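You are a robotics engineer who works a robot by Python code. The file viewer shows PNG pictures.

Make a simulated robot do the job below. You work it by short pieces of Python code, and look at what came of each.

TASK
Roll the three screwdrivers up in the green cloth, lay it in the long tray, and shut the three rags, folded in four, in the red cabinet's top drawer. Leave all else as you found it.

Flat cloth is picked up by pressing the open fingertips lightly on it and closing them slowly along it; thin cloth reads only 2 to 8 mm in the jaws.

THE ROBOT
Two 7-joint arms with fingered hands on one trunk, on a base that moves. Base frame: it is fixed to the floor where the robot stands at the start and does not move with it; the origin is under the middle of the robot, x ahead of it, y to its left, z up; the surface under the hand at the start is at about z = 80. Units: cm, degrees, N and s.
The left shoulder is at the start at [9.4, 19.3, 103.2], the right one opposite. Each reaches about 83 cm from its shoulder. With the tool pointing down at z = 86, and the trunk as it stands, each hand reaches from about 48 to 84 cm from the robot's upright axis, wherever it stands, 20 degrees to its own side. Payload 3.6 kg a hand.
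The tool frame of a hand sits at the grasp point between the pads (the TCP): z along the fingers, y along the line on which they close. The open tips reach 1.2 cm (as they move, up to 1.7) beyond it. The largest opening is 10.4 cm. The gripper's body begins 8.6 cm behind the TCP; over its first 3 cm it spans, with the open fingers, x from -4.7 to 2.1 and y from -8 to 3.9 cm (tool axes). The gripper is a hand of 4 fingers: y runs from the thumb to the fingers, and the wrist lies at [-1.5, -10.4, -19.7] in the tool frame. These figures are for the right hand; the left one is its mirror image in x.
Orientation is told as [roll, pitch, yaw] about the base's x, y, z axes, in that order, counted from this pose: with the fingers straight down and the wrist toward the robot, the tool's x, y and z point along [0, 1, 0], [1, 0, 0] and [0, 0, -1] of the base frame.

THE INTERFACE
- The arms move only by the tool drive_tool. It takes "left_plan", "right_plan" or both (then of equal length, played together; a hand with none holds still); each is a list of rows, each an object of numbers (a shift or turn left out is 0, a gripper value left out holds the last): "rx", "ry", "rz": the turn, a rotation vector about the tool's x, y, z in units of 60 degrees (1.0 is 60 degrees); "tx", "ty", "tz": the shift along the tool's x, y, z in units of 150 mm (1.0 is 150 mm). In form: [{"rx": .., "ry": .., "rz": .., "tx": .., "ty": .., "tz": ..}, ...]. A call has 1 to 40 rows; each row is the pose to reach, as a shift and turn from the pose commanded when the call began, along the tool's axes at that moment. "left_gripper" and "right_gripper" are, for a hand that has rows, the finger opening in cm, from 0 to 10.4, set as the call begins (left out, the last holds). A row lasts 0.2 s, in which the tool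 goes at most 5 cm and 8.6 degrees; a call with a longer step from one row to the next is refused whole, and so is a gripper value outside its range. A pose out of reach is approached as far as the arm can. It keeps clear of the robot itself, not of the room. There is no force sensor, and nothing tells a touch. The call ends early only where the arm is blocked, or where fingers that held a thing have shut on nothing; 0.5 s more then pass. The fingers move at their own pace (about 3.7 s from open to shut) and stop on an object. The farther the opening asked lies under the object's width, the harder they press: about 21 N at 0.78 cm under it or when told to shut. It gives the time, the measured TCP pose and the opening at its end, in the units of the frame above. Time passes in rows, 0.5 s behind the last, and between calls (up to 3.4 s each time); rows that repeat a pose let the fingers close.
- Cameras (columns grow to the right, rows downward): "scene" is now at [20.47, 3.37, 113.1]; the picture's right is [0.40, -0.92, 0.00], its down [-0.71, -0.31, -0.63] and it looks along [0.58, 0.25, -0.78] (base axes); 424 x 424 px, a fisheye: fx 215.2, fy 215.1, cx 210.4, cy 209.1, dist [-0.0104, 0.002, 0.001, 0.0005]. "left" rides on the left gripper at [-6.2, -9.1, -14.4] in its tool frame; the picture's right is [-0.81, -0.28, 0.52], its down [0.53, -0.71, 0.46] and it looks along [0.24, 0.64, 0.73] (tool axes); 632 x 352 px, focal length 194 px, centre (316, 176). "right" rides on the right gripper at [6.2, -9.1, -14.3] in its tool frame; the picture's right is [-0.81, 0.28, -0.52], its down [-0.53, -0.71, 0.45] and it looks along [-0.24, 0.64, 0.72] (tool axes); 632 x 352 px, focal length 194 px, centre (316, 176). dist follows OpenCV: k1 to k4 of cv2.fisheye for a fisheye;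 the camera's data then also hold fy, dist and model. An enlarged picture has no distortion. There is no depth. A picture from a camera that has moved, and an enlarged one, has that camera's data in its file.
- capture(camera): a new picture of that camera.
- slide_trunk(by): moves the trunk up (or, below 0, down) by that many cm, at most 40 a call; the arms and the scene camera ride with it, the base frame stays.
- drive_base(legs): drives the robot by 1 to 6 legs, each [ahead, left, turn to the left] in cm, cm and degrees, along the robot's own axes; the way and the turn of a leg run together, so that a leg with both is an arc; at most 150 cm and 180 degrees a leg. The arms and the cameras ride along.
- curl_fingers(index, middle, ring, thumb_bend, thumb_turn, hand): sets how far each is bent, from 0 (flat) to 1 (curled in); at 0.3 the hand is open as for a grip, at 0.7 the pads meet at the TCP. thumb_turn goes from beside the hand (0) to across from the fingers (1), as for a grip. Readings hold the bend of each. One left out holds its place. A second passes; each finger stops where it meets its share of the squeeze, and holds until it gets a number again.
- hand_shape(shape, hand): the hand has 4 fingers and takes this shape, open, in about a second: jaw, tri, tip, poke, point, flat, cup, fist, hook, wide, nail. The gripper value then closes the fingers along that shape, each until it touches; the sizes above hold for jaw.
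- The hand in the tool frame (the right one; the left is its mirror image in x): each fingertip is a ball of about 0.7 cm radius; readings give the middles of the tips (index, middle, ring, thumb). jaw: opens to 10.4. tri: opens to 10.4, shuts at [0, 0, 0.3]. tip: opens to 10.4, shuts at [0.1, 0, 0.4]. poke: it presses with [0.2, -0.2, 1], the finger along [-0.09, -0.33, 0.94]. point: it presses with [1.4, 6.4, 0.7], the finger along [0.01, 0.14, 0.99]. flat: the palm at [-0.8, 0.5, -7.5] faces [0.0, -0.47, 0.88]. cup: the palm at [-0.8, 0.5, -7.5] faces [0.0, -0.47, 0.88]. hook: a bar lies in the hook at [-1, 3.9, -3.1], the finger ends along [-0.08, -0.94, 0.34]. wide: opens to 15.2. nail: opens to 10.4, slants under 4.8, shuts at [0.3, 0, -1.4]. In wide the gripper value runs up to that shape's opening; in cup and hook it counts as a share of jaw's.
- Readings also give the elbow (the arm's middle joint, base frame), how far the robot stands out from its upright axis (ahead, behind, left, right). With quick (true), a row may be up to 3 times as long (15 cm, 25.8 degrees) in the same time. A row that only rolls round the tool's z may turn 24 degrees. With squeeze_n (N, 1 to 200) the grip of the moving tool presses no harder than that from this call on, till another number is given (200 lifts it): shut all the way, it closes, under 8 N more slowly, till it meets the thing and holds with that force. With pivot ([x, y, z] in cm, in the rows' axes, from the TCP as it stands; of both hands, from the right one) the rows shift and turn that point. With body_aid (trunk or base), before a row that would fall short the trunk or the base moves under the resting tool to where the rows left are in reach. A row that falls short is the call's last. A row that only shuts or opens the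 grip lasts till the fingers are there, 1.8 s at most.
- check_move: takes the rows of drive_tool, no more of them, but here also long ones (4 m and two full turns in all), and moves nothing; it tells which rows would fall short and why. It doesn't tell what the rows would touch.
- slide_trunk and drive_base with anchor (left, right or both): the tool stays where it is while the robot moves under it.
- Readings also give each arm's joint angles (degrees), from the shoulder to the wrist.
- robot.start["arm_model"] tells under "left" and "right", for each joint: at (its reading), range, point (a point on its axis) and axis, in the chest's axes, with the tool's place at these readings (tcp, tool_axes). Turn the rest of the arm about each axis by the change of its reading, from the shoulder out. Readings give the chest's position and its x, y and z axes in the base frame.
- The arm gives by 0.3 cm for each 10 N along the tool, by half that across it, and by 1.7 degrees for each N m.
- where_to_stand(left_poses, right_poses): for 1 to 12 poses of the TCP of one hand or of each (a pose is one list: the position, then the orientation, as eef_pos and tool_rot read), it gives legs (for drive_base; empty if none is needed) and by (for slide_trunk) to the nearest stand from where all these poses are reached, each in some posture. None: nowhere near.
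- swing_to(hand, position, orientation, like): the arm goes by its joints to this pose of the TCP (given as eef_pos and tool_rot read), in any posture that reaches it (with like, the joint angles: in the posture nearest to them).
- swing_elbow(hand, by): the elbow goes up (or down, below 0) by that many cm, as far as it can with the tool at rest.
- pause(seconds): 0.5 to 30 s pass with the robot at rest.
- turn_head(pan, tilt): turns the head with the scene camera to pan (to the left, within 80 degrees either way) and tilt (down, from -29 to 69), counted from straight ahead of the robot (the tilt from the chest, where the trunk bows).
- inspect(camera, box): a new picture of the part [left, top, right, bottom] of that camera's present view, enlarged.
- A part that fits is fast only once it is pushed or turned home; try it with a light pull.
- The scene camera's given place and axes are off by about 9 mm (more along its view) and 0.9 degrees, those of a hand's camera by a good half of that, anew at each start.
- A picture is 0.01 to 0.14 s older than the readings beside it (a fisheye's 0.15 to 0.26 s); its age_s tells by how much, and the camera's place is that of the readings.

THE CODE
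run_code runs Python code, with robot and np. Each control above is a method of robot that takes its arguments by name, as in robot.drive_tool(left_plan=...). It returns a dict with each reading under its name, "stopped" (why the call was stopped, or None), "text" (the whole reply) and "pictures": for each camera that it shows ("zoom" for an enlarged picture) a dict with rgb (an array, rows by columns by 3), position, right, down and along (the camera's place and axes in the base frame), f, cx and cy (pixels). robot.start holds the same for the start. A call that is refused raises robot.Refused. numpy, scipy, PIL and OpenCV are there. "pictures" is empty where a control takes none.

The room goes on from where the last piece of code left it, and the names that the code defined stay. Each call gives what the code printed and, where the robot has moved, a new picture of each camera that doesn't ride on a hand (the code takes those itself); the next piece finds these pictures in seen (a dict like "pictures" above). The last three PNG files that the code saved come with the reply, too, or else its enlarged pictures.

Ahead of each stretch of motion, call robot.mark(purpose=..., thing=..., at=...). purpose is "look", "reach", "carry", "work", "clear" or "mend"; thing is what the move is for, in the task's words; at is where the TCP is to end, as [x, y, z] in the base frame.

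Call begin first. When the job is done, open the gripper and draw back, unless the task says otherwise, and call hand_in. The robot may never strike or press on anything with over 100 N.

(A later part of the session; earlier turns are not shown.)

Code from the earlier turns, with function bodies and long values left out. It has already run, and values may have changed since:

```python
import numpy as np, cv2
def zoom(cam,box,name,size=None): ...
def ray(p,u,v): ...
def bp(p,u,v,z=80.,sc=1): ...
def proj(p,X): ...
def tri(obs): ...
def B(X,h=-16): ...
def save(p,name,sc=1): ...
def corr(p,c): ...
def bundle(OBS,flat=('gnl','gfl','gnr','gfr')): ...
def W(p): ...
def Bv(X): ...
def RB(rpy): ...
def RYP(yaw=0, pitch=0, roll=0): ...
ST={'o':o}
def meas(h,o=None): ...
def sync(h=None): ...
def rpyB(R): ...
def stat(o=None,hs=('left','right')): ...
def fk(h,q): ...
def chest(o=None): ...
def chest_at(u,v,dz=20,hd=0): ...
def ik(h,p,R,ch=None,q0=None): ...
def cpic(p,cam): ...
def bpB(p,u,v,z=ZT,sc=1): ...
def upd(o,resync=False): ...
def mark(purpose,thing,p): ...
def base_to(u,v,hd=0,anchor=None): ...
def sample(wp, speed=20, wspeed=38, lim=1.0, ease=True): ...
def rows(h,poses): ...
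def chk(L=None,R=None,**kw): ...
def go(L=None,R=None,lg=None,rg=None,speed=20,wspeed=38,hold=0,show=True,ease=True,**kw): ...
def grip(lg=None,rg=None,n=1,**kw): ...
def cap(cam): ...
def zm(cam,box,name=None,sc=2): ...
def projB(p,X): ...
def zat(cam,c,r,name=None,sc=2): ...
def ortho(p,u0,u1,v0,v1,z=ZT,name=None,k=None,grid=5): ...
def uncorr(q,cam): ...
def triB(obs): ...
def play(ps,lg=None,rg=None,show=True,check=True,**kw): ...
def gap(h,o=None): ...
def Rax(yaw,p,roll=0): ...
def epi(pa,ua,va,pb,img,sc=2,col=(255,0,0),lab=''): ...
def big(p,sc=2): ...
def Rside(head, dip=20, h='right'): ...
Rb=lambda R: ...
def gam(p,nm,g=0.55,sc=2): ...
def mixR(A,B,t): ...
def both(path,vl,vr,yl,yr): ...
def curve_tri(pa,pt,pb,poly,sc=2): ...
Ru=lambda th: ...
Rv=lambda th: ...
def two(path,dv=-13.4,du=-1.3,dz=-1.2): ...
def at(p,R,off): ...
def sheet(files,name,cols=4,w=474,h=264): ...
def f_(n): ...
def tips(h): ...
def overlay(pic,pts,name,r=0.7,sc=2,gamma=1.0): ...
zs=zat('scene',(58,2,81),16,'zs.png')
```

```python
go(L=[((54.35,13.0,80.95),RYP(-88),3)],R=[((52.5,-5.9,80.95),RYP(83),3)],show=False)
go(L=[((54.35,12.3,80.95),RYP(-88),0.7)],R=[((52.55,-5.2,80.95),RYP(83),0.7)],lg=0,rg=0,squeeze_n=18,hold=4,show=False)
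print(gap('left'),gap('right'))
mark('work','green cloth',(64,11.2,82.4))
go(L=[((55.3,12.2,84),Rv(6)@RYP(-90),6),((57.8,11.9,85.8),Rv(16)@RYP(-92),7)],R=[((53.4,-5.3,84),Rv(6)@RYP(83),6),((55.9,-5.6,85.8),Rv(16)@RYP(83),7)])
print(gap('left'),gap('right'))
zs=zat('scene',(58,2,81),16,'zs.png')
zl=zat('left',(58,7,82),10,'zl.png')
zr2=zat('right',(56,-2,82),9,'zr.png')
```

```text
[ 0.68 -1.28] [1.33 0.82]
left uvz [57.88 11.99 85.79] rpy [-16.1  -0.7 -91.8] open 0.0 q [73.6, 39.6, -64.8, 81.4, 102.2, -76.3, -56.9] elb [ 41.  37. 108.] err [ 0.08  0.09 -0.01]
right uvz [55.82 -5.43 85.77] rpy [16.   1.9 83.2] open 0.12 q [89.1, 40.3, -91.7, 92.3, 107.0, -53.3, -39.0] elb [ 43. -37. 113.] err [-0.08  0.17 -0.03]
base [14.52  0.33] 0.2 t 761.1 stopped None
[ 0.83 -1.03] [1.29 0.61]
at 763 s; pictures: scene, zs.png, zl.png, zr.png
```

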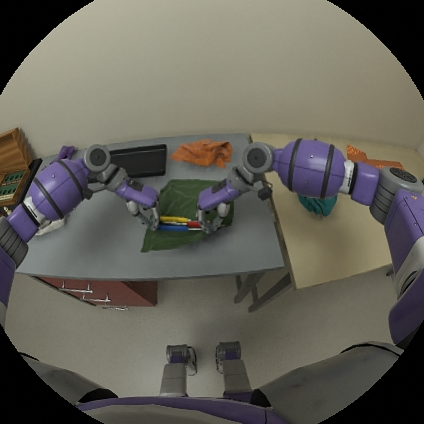

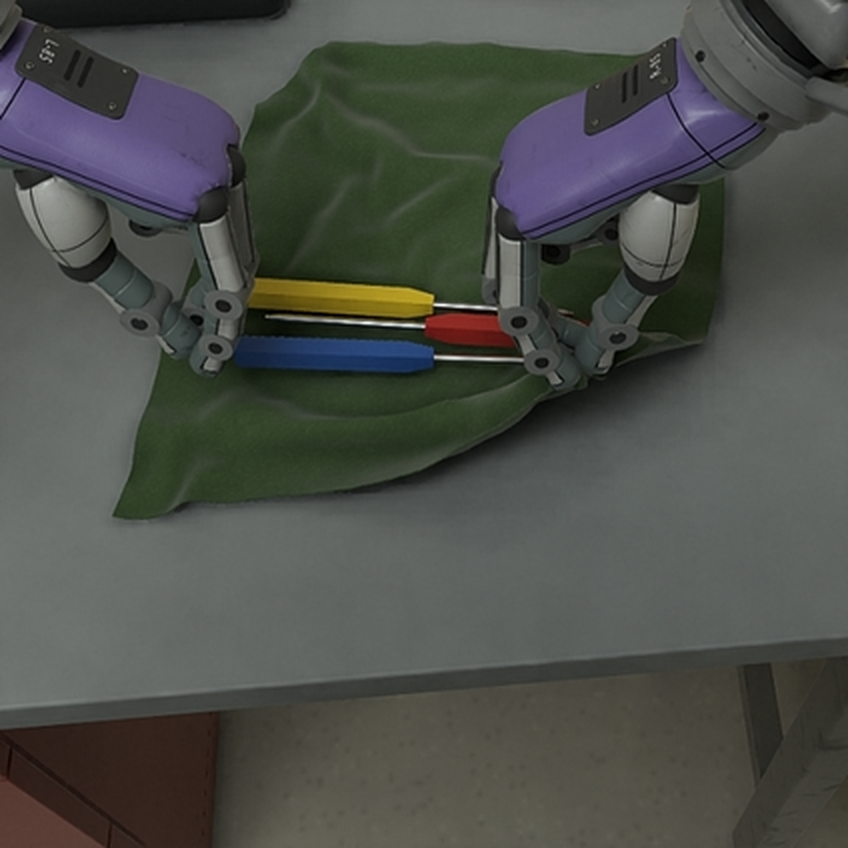

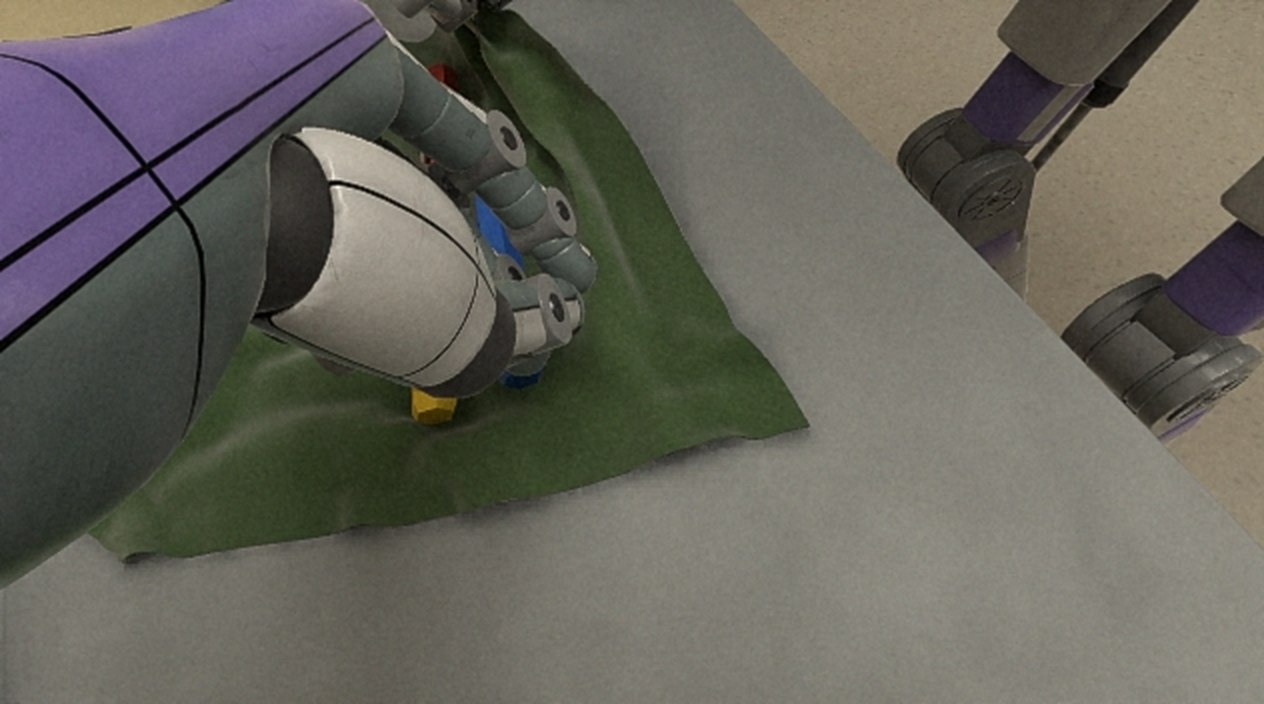

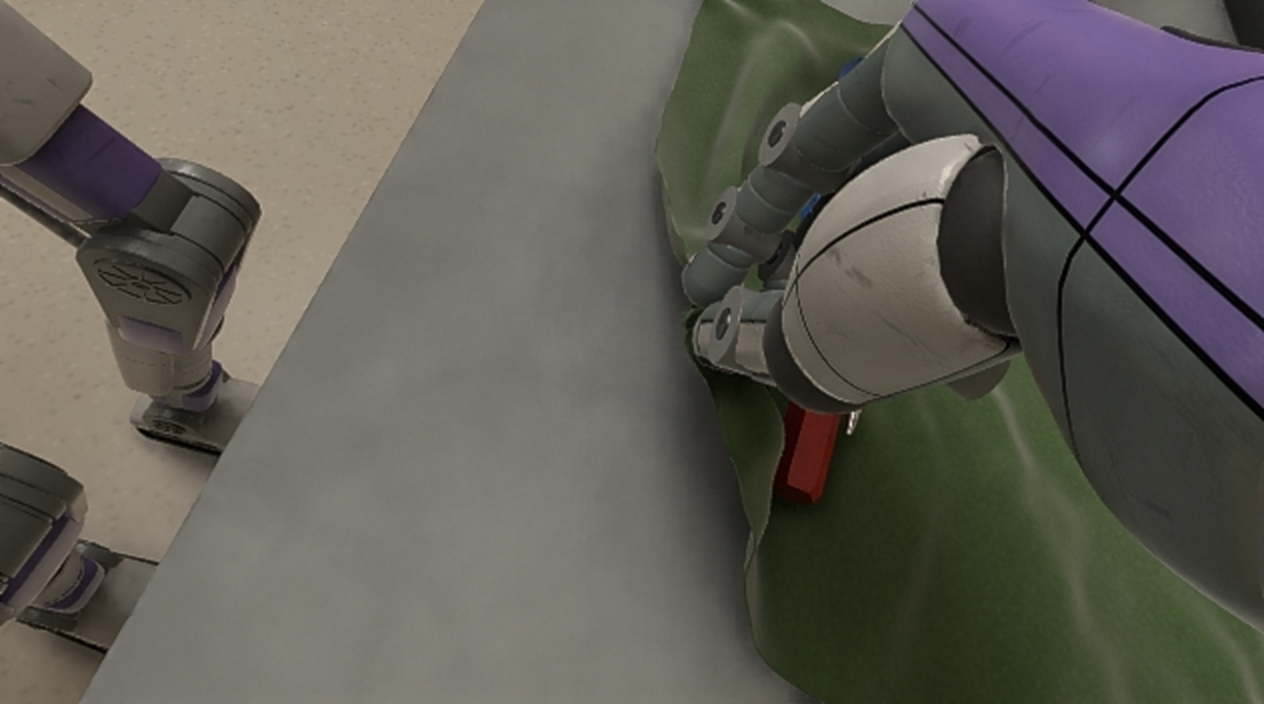

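```python
ortho(zs,46,66,0,20,z=80.3,name='o1.png',grid=2)
print(np.round(bpB(zl,808,428,80.2,2),2),np.round(bpB(zs,113,516,80.2,2),2))
for p in [(735,325),(680,225),(640,470),(480,510)]: print(np.round(bpB(zl,*p,80.3,2),2))
print(ST['o']['left_fingertips'],ST['o']['right_fingertips'])
```

```text
[52.37 15.39 80.2 ] [52.38 15.6  80.2 ]
[52.75 11.57 80.3 ]
[52.68  7.04 80.3 ]
[57.38 14.61 80.3 ]
[62.41 13.78 80.3 ]
[[-0.9, 1.37, 0.39], [1.02, -0.49, 0.02], [2.47, -0.44, -6.53], [-0.16, 0.54, -0.13]] [[0.78, 1.34, 0.4], [-0.9, 0.66, 0.16], [-2.54, -0.4, -6.57], [0.01, 0.05, 0.21]]
at 763 s; pictures: o1.png
```

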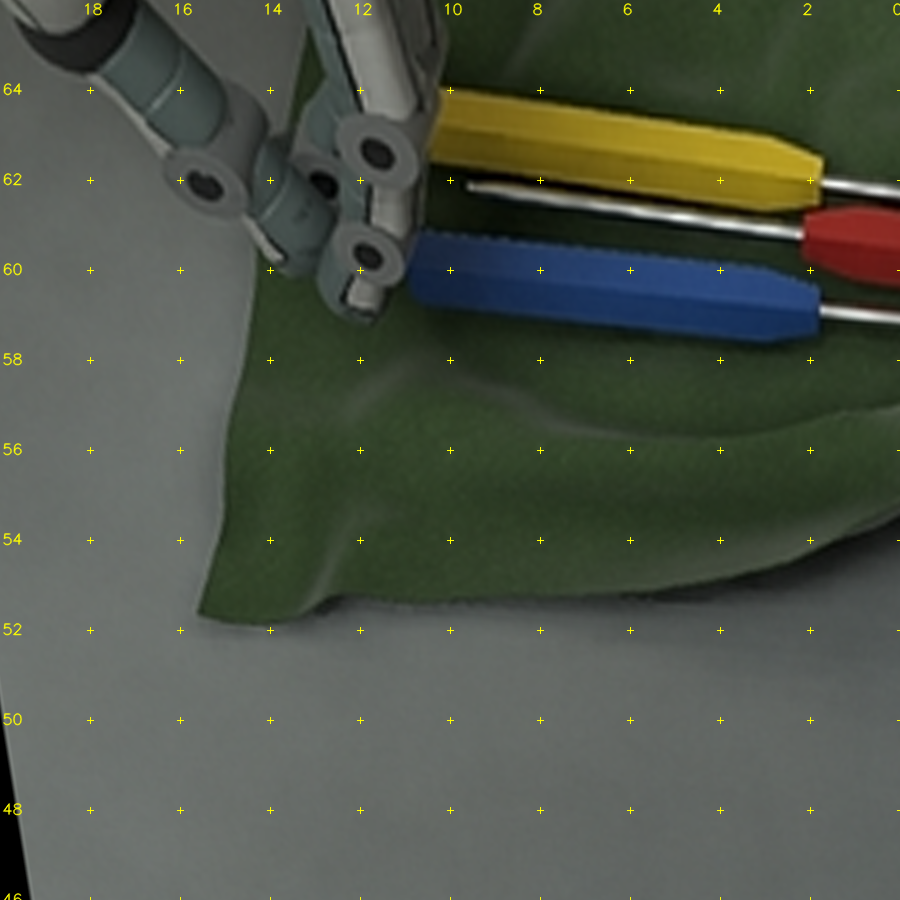

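```python
mark('mend','green cloth',(53.9,11.7,80.9))
go(L=[((54.5,11.8,84),RYP(-89),7),((53.9,11.7,82.2),RYP(-89),3)],R=[((54,-4.2,84),Rv(4)@RYP(83)),((53.1,-3.4,82.4),RYP(83))],lg=3.5,hold=2,show=False)
go(L=[((53.9,11.7,80.9),RYP(-89),3)],show=False)
grip(lg=0,squeeze_n=18)
print(gap('left'),gap('right'),ST['o']['left_fingertips'])
zl=zat('left',(54,11,81),6,'zl.png')
zs=zat('scene',(56,4,81),14,'zs.png')
```

```text
left uvz [54.01 11.63 81.32] rpy [  0.2  -0.2 -88.9] open 0.0 q [63.2, 50.4, -67.6, 102.9, 86.0, -53.5, -51.5] elb [ 35.  42. 107.] err [ 0.11 -0.07  0.42]
base [14.53  0.33] 0.2 t 768.2 stopped None
[1.35 1.2 ] [1.29 0.61] [[-0.62, 0.3, 0.4], [0.78, 0.15, 0.47], [2.54, -0.66, -5.99], [0.02, -1.05, 0.46]]
at 770 s; pictures: scene, zl.png, zs.png
```

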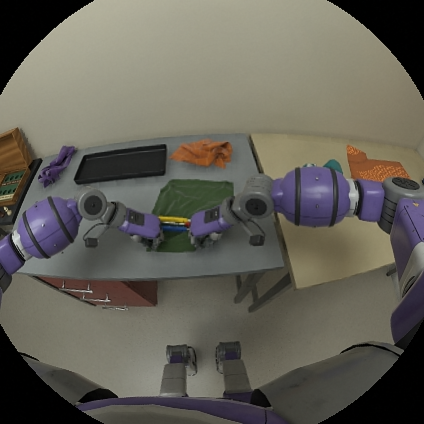

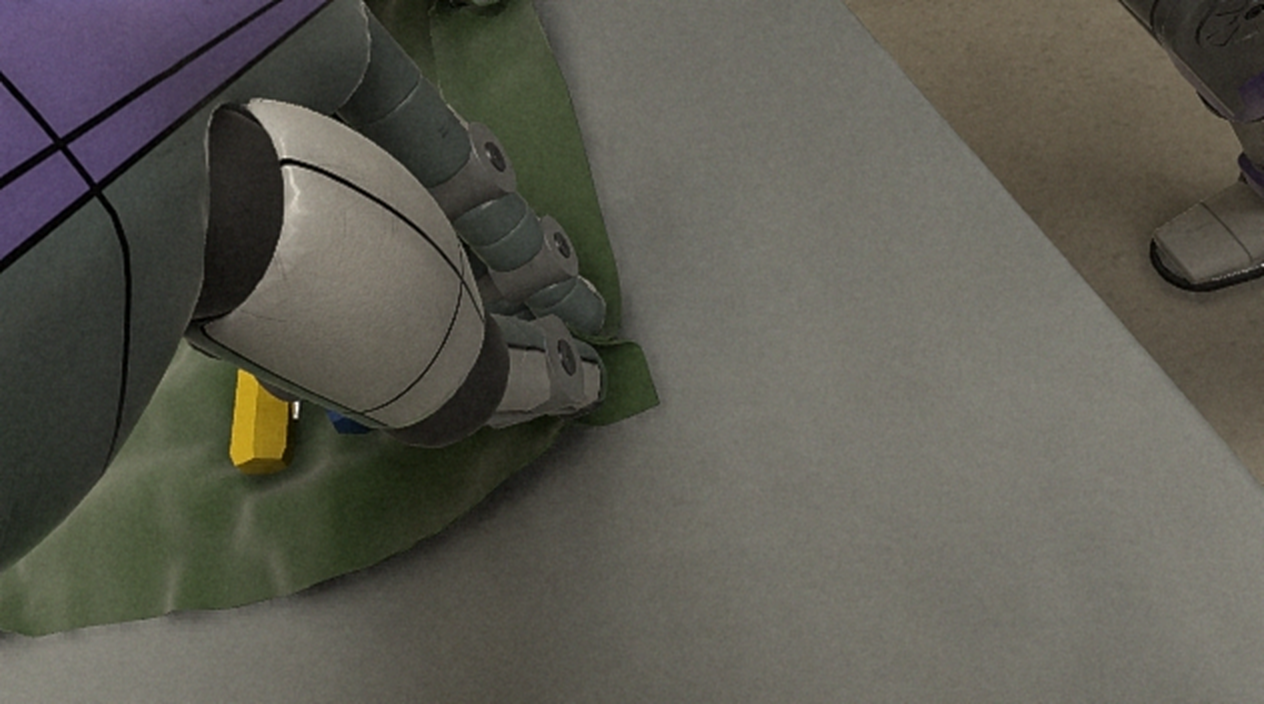

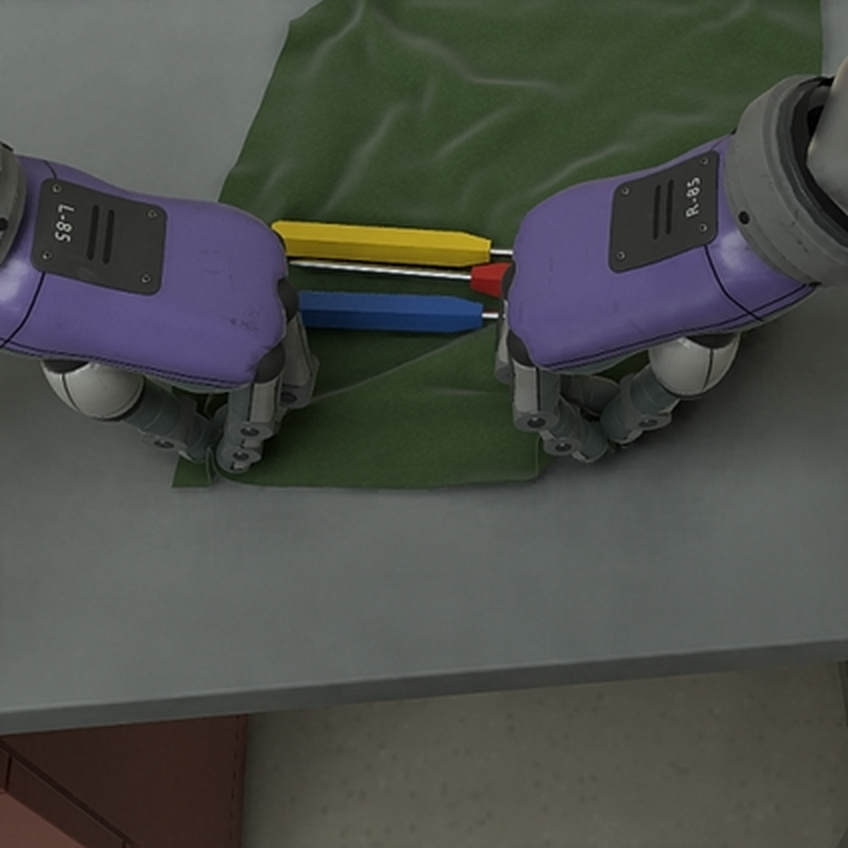

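```python
mark('work','green cloth',(63.6,10.3,82.8))
Lw=[((55.0,11.4,84),Rv(6)@RYP(-89),7),((57.8,11.1,85.8),Rv(18)@RYP(-89),7),((61.2,10.7,85.2),Rv(32)@RYP(-88),7),((63.6,10.4,83.2),Rv(44)@RYP(-87),6)]
Rw=[((53.7,-3.9,84.2),Rv(6)@RYP(83),7),((56.2,-4.3,85.8),Rv(18)@RYP(83),7),((59.6,-4.7,85.2),Rv(32)@RYP(83),7),((62.1,-5.0,83.0),Rv(44)@RYP(83),6)]
go(L=Lw,R=Rw)
print(gap('left'),gap('right'))
zs=zat('scene',(60,2,81),15,'zs.png')
zl=zat('left',(61,6,82),10,'zl.png')
zr2=zat('right',(60,-1,82),10,'zr.png')
```

```text
left hand would fall short: row 10, 11, 12 (row 10: the arm is stretched; short by 0.4 cm and 1.0 degrees; the last pose is in reach with the trunk moved by -20.0 cm; with body_aid the robot looks for a place from which the rows are in reach)
right hand would fall short: row 11, 12 (row 11: the arm is stretched; short by 0.6 cm and 2.0 degrees; the last pose is in reach with the trunk moved by -15.0 cm; with body_aid the robot looks for a place from which the rows are in reach)
left fingertips at the last pose, as now bent (base frame): [[63.3, -7.6, 83.3], [64.3, -7.6, 82.3], [70.3, -8.8, 86.2], [64.0, -6.5, 82.9]]
right fingertips at the last pose, as now bent (base frame): [[58.0, -20.3, 83.1], [59.1, -21.3, 82.2], [64.2, -24.2, 86.0], [58.2, -21.7, 82.8]]
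Traceback (most recent call last):
  File "code214", line 4, in <module>
    go(L=Lw,R=Rw)
    ~~^^^^^^^^^^^
  File "code11", line 69, in go
    return play(ps,lg,rg,show,**kw)
  File "code28", line 7, in play
    if 'fall short' in t or 'every row is in reach' not in t: print(t); raise RuntimeError('check failed, nothing moved')
                                                                        ^^^^^^^^^^^^^^^^^^^^^^^^^^^^^^^^^^^^^^^^^^^^^^^^^
RuntimeError: check failed, nothing moved
at 770 s; pictures: scene
```

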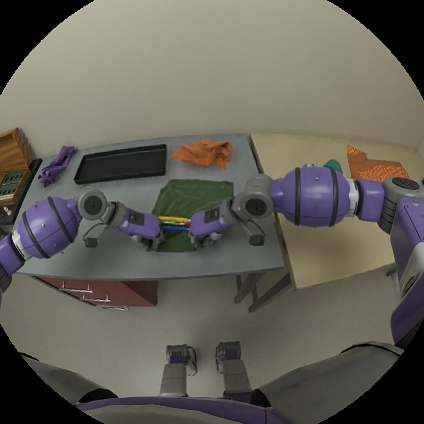

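```python
Lw=[((55.0,11.4,84),Rv(5)@RYP(-88),7),((57.8,11.1,85.8),Rv(14)@RYP(-86),7),((61.2,10.7,85.2),Rv(23)@RYP(-84),7),((63.7,10.4,83.0),Rv(29)@RYP(-82),6)]
Rw=[((53.7,-3.9,84.2),Rv(5)@RYP(82),7),((56.2,-4.3,85.8),Rv(14)@RYP(80),7),((59.6,-4.7,85.2),Rv(23)@RYP(78),7),((62.2,-5.0,82.8),Rv(31)@RYP(76),6)]
go(L=Lw,R=Rw)
print(gap('left'),gap('right'))
zs=zat('scene',(60,2,81),15,'zs.png')
zl=zat('left',(61,6,82),10,'zl.png')
zr2=zat('right',(60,-1,82),10,'zr.png')
```

```text
left uvz [63.78 10.48 83.06] rpy [-28.6   3.9 -83.1] open 0.0 q [81.1, 19.3, -66.0, 40.4, 103.3, -85.8, -61.0] elb [ 46.  27. 109.] err [0.08 0.08 0.06]
right uvz [62.13 -4.85 82.79] rpy [30.3  7.1 77.9] open 0.09 q [87.6, 20.9, -89.0, 51.3, 119.8, -70.8, -48.5] elb [ 47. -27. 111.] err [-0.07  0.15 -0.01]
base [14.53  0.33] 0.2 t 776.7 stopped None
[1.35 1.2 ] [1.01 0.28]
at 777 s; pictures: scene, zs.png, zl.png, zr.png
```

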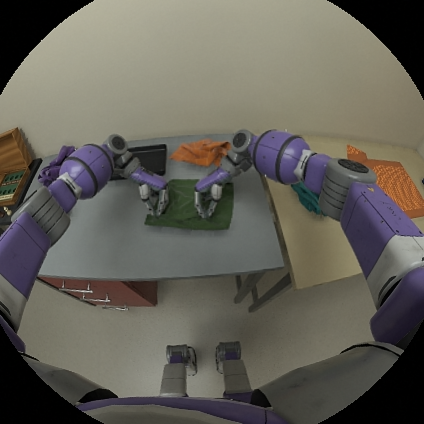

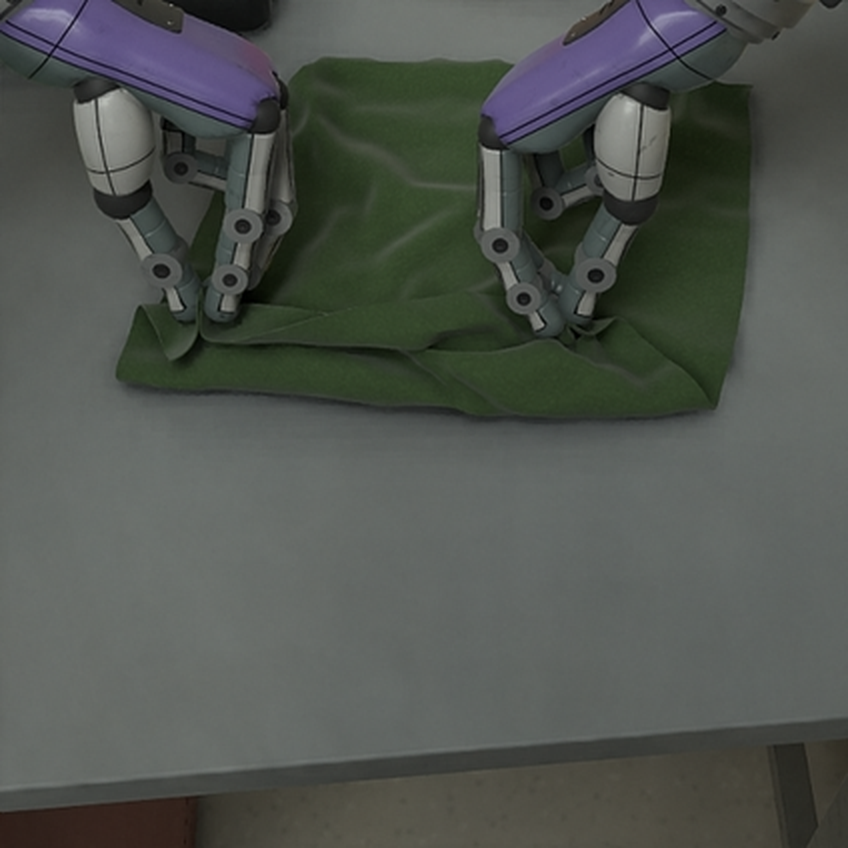

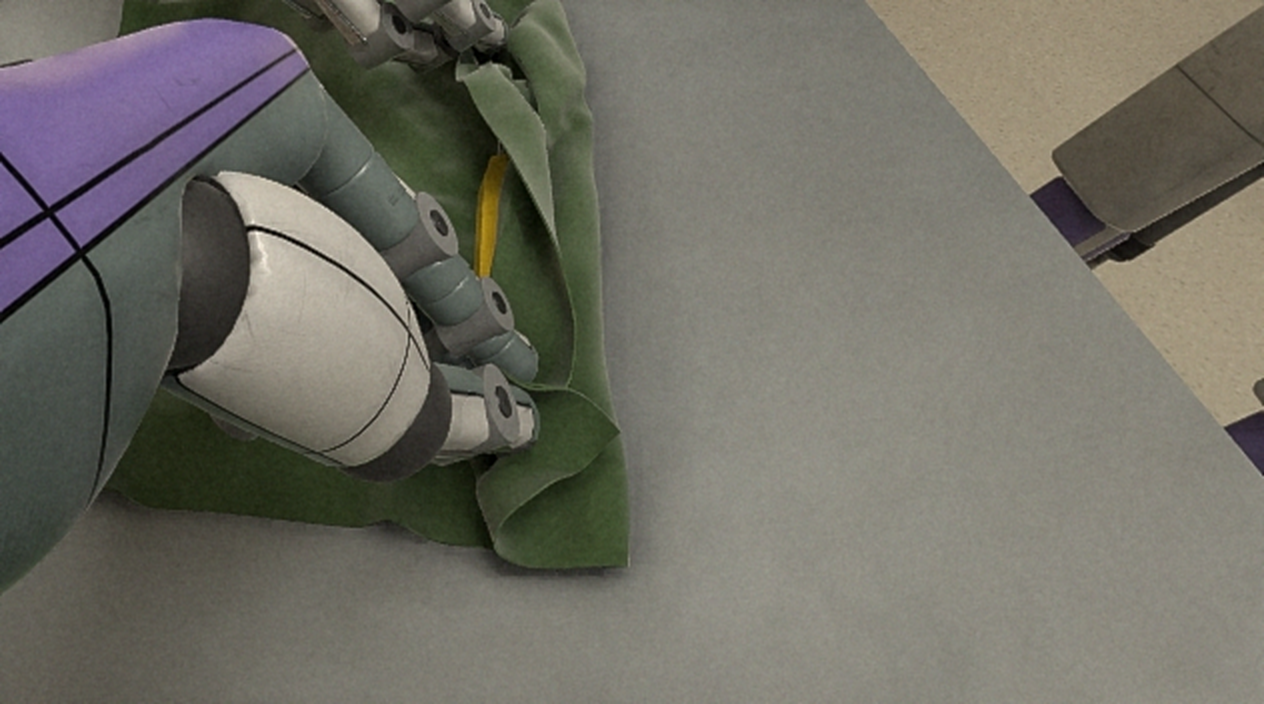

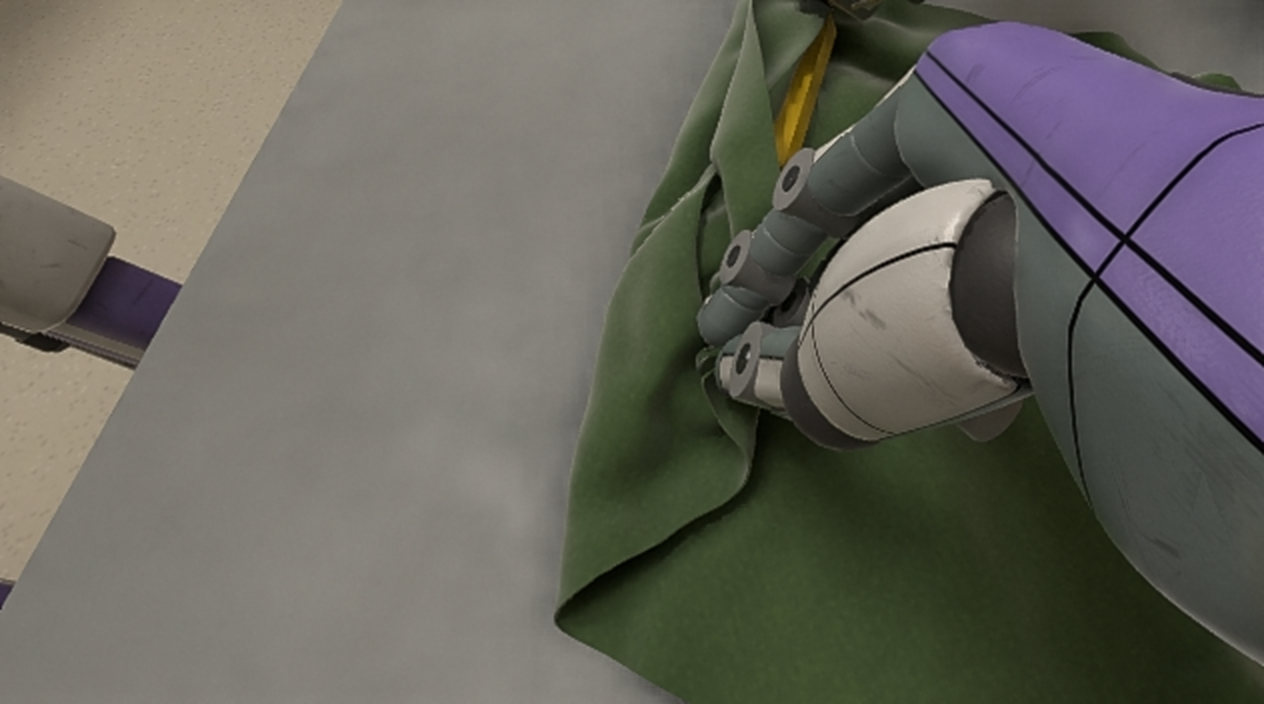

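```python
go(L=[((64.2,10.6,82.3),Rv(27)@RYP(-80),4)],R=[((62.7,-4.9,82.2),Rv(30)@RYP(75),4)],show=False)
mark('clear','green cloth',(62,2,87))
go(L=[((64.2,11.0,82.5),Rv(27)@RYP(-80),1)],R=[((62.7,-5.3,82.4),Rv(30)@RYP(75),1)],lg=2.6,rg=2.6,squeeze_n=200,hold=3,show=False)
go(L=[((64.6,11.5,84.5),Rv(22)@RYP(-80),7),((63,15,88),Rv(5)@RYP(-80),12)],R=[((63.1,-5.8,84.5),Rv(24)@RYP(75),7),((61.5,-10,88),Rv(5)@RYP(75),12)])
zs=zat('scene',(62,2,81),15,'zs.png')
zl=zat('left',(61,6,82),10,'zl.png')
zr2=zat('right',(60,-1,82),10,'zr.png')
```

```text
left uvz [63.05 15.03 88.01] rpy [ -4.9   0.9 -80.1] open 2.67 q [75.9, 45.9, -64.2, 86.5, 96.5, -65.6, -50.4] elb [ 40.  40. 110.] err [0.05 0.03 0.01]
right uvz [61.44 -9.86 87.99] rpy [ 4.9  1.3 74.8] open 2.73 q [93.5, 46.9, -92.5, 94.9, 100.7, -46.5, -35.6] elb [ 42. -40. 116.] err [-0.06  0.14 -0.01]
base [14.53  0.33] 0.2 t 783.1 stopped None
at 783 s; pictures: scene, zs.png, zl.png, zr.png
```

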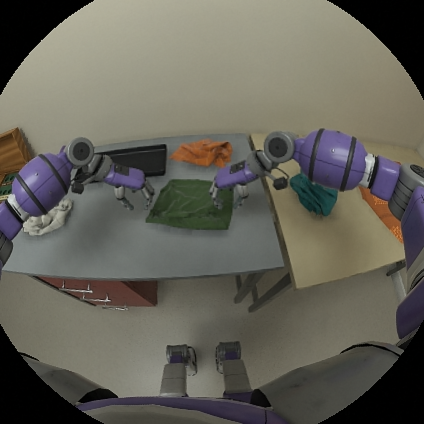

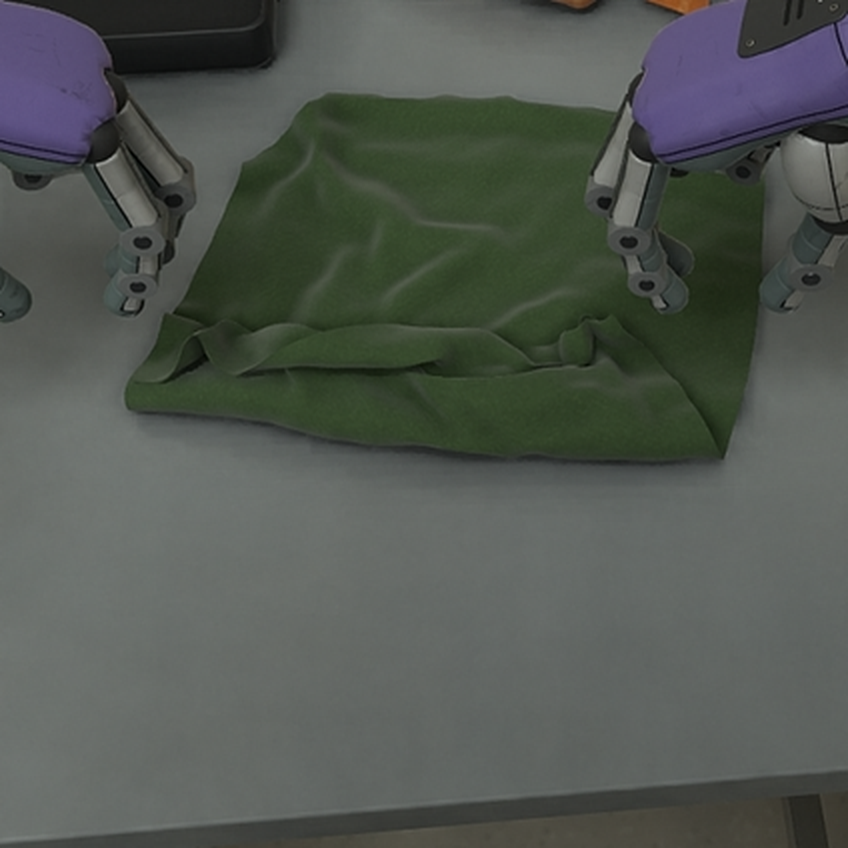

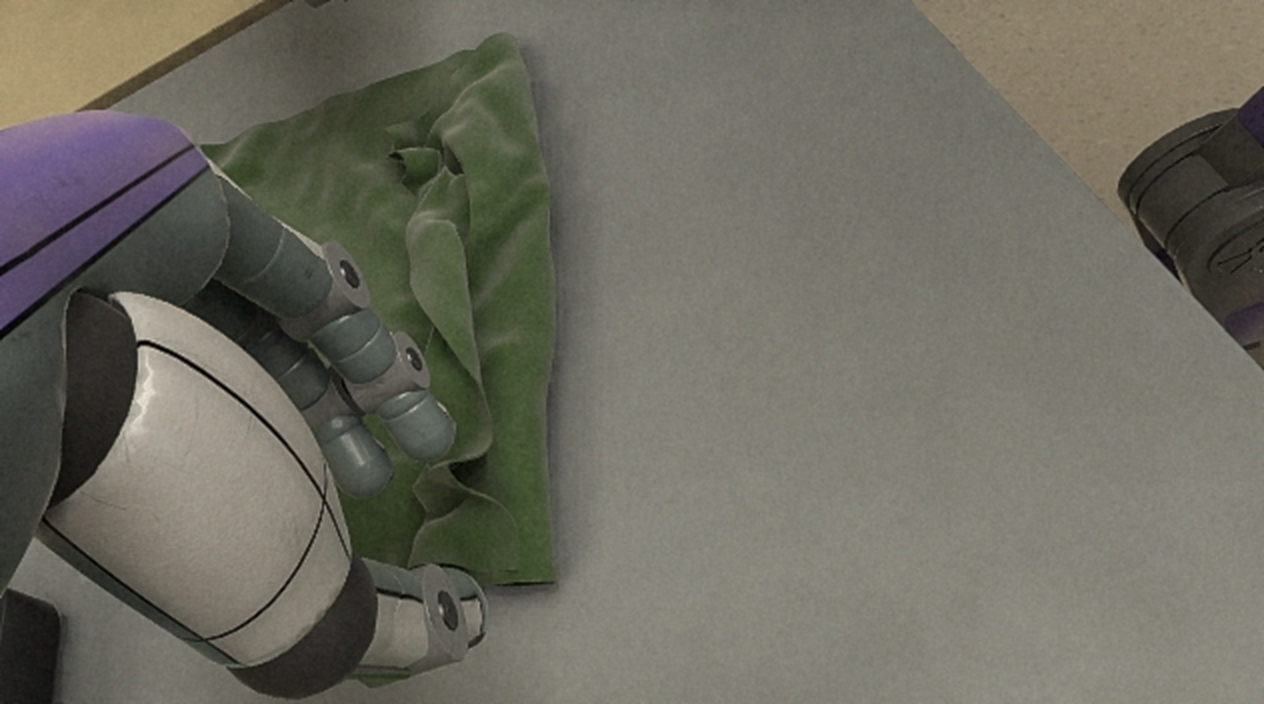

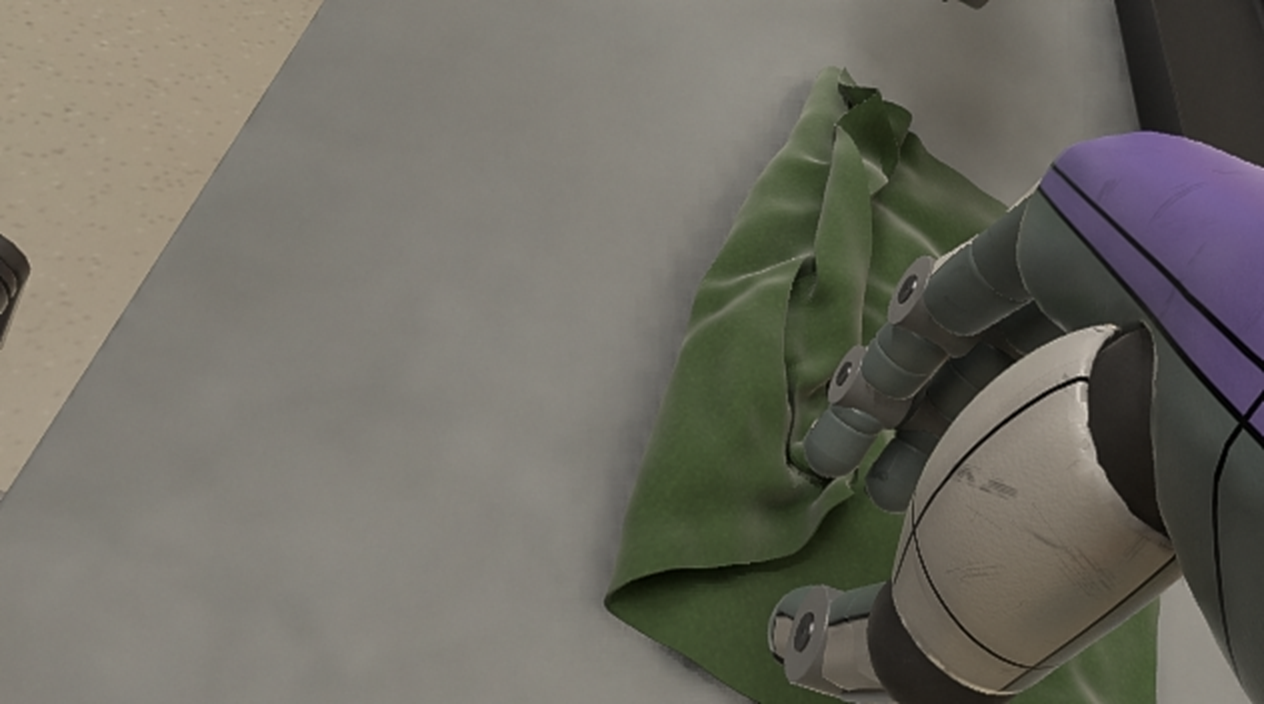

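```python
ortho(zs,52,82,-16,18,z=81.5,name='o1.png',grid=2)
for pt in [(250,372),(300,367),(360,368),(420,367)]:
    print('hem edge',curve_tri(zs,pt,zl,[(470,460),(492,440),(482,385),(468,300),(455,225)]))
for pt in [(200,412),(300,432),(450,452),(600,460)]:
    print('near fold',curve_tri(zs,pt,zl,[(555,580),(548,460),(556,320),(550,185),(530,80)]))
for p in [(330,94),(243,163),(420,97),(500,96),(612,112)]: print(np.round(bpB(zs,*p,80.4,2),2))
```

```text
hem edge (array([63.15,  9.61, 80.75]), 0.0)
hem edge (array([62.51,  7.34, 81.89]), 0.0)
hem edge (array([62.52,  4.93, 81.52]), 0.0)
hem edge (array([62.5 ,  2.47, 81.34]), 0.01)
near fold (array([61.62, 11.68, 80.27]), 0.01)
near fold (array([60.91,  7.67, 79.36]), 0.0)
near fold (array([59.27,  1.41, 79.79]), 0.0)
near fold (array([58.4 , -4.72, 79.87]), 0.0)
[78.93  6.66 80.4 ]
[74.89 10.58 80.4 ]
[78.44  2.36 80.4 ]
[78.25 -1.47 80.4 ]
[76.86 -6.75 80.4 ]
at 783 s; pictures: o1.png
```

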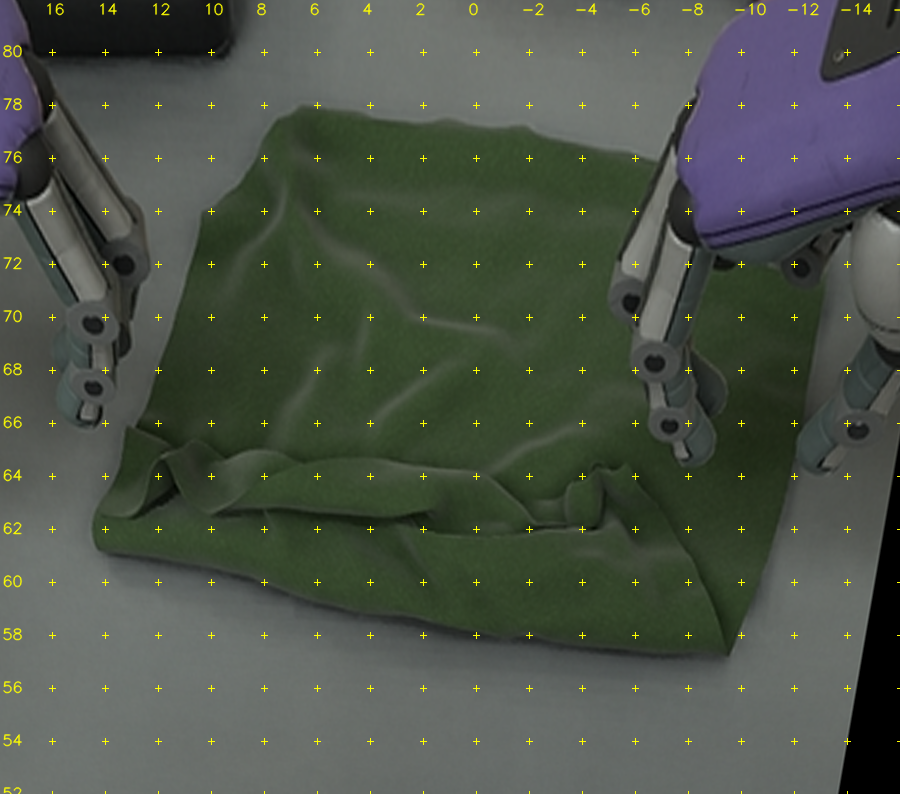

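```python
mark('work','green cloth',(66.5,6,82.6))
Lw=[((60,8,86),RYP(-85),12),((59.6,6.9,83.5),RYP(-88),8),((64,6.4,83.4),RYP(-88),5),((66.6,6.1,82.5),RYP(-86),5),((70,5.9,85),RYP(-80),10),((76.9,5.4,84),RYP(-75),12)]
Rw=[((63,-11,88),RYP(75)),((65,-12,88),RYP(75)),((68,-13,88),RYP(75)),((70,-13,87.5),RYP(75)),((72,-12,87),RYP(74)),((74.8,-11,85),RYP(73))]
go(L=Lw,R=Rw,lg=3.5,rg=3.4)
zs=zat('scene',(67,0,81),16,'zs.png')
zl=zat('left',(70,5,81),11,'zl.png')
zr2=zat('right',(70,-8,81),10,'zr.png')
```

```text
left uvz [76.92  5.51 84.  ] rpy [ -0.2   0.2 -75.1] open 3.42 q [86.1, 9.5, -62.0, 30.6, 92.3, -62.2, -69.2] elb [ 48.  22. 111.] err [0.02 0.11 0.  ]
right uvz [ 74.74 -10.86  84.98] rpy [ 0.1 -0.2 73.1] open 3.39 q [90.4, 27.2, -84.1, 51.8, 111.2, -53.3, -63.1] elb [ 47. -31. 113.] err [-0.06  0.14 -0.02]
base [14.52  0.33] 0.2 t 787.4 stopped None
at 787 s; pictures: scene, zs.png, zl.png, zr.png
```

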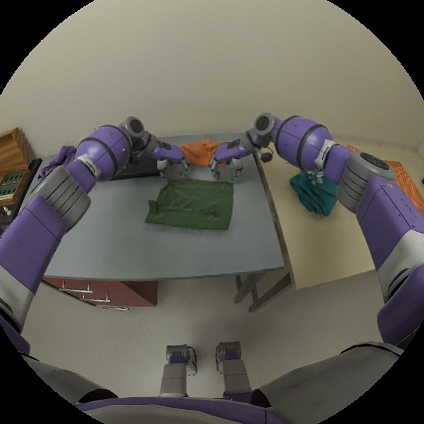

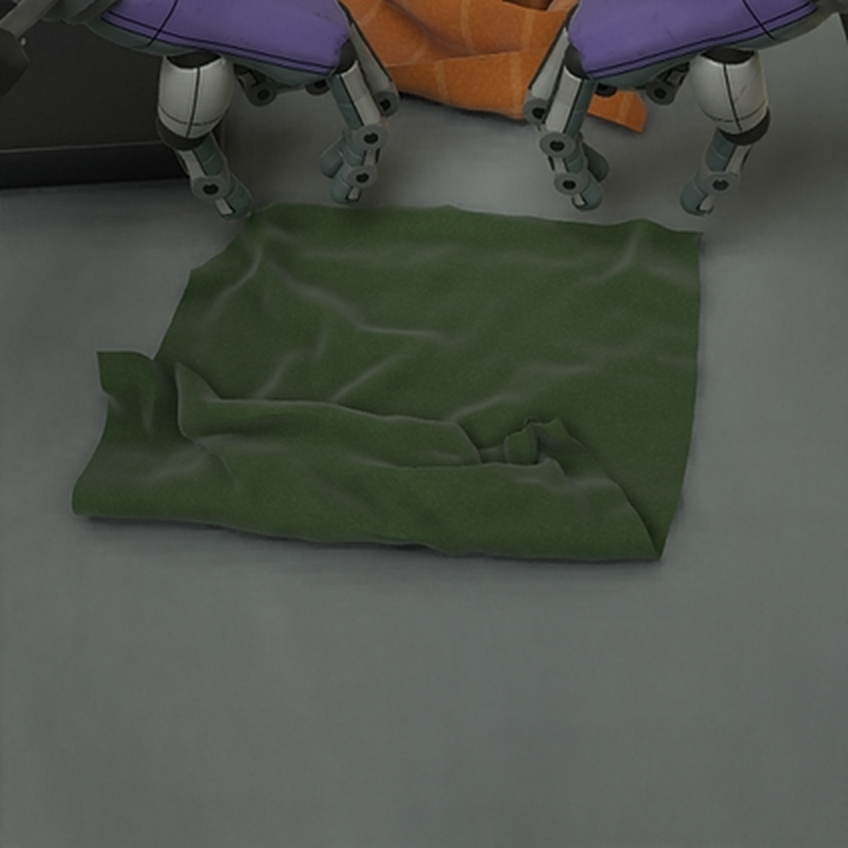

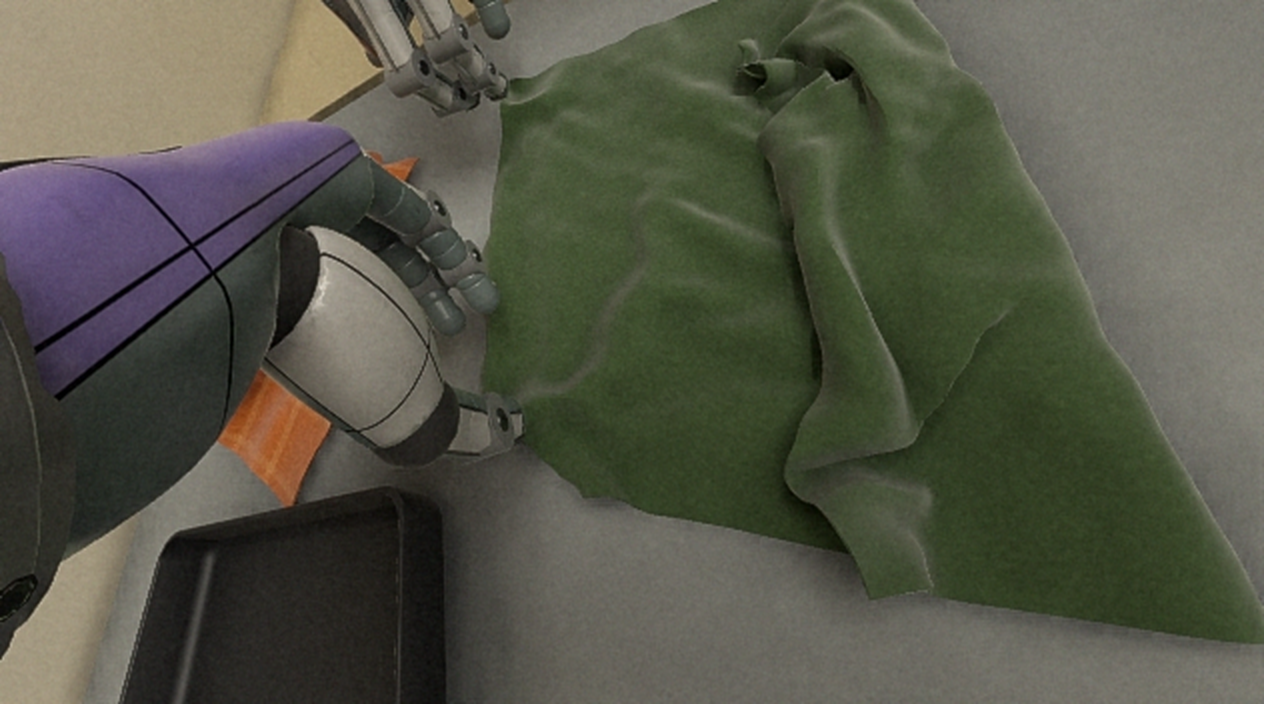

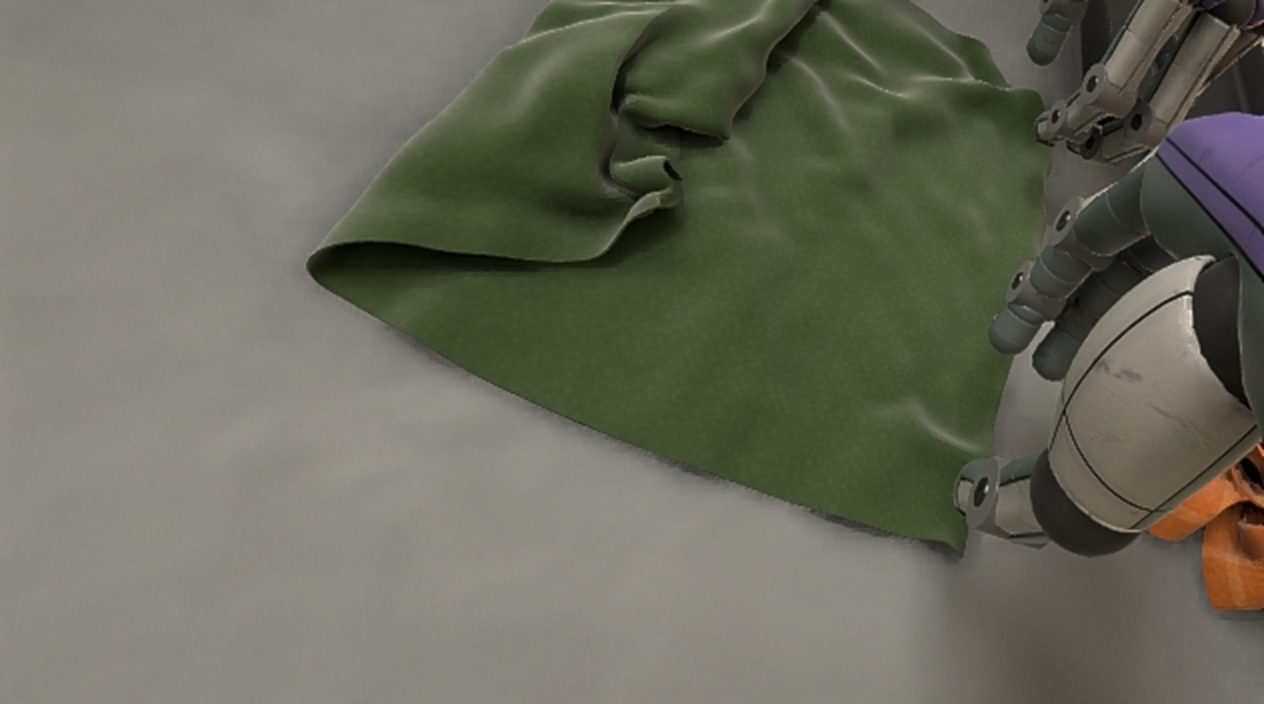

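```python
ortho(zs,52,82,-16,18,z=80.3,name='o1.png',grid=2)
print('R corner',np.round(bpB(zr2,963,557,80.2,2),2),np.round(bpB(zs,701,233,80.2,2),2))
for p in [(1000,400),(1040,200),(830,520)]: print(np.round(bpB(zr2,*p,80.3,2),2))
for p in [(483,380),(490,240),(585,497),(530,450)]: print(np.round(bpB(zl,*p,80.4,2),2))
print(np.round(tips('left'),2),np.round(tips('right'),2))
```

```text
R corner [ 75.5  -14.14  80.2 ] [ 75.74 -13.94  80.2 ]
[76.49 -8.55 80.3 ]
[78.07  2.02 80.3 ]
[ 71.06 -13.66  80.3 ]
[78.74  4.96 80.4 ]
[77.85 -2.55 80.4 ]
[74.86 10.25 80.4 ]
[76.8   8.32 80.4 ]
[[76.69  2.99 83.59]
 [78.39  3.48 83.53]
 [79.17  6.82 89.46]
 [76.26  7.95 83.63]] [[ 74.52  -8.3   84.6 ]
 [ 76.19  -8.8   84.54]
 [ 76.92 -12.2   90.48]
 [ 73.96 -13.25  84.71]]
at 787 s; pictures: o1.png
```

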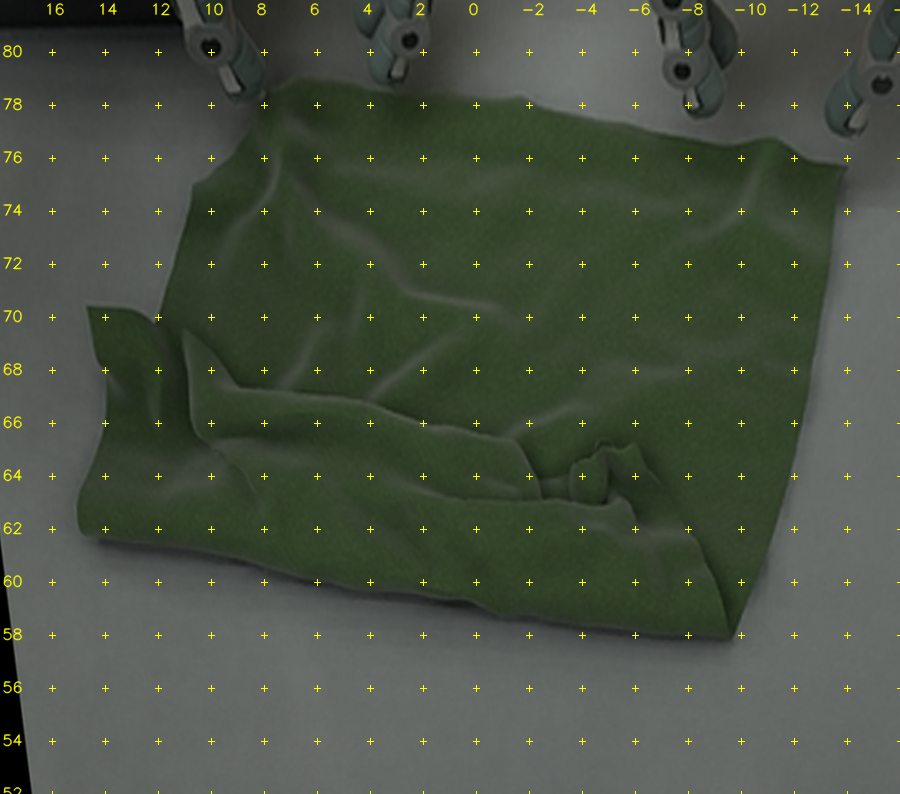

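```python
mark('reach','green cloth',(76.7,5,80.9))
go(L=[((76.7,5.1,82),RYP(-75),6),((76.7,5.1,80.9),RYP(-75),3)],R=[((74.55,-10.45,82),RYP(74),6),((74.55,-10.45,80.9),RYP(74),3)],show=False)
go(L=[((76.7,4.1,80.9),RYP(-75),0.9)],R=[((74.6,-9.45,80.9),RYP(74),0.9)],lg=0,rg=0,squeeze_n=18,hold=4)
print(gap('left'),gap('right'))
zs=zat('scene',(72,-2,81),13,'zs.png')
zl=zat('left',(75,3,81),7,'zl.png')
zr2=zat('right',(73,-8,81),7,'zr.png')
```

```text
left uvz [76.8   4.07 81.32] rpy [  0.2  -0.1 -75.1] open 0.0 q [87.6, 0.2, -61.6, 11.8, 96.6, -60.0, -81.0] elb [ 49.  17. 112.] err [ 0.1  -0.03  0.42]
right uvz [74.66 -9.26 81.3 ] rpy [-0.2 -0.3 73.9] open 0.0 q [87.7, 21.7, -85.4, 43.7, 114.1, -51.2, -69.3] elb [ 47. -28. 111.] err [0.06 0.19 0.4 ]
base [14.53  0.33] 0.2 t 791.9 stopped None
[1.29 1.37] [1.09 1.02]
at 794 s; pictures: scene, zs.png, zl.png, zr.png
```

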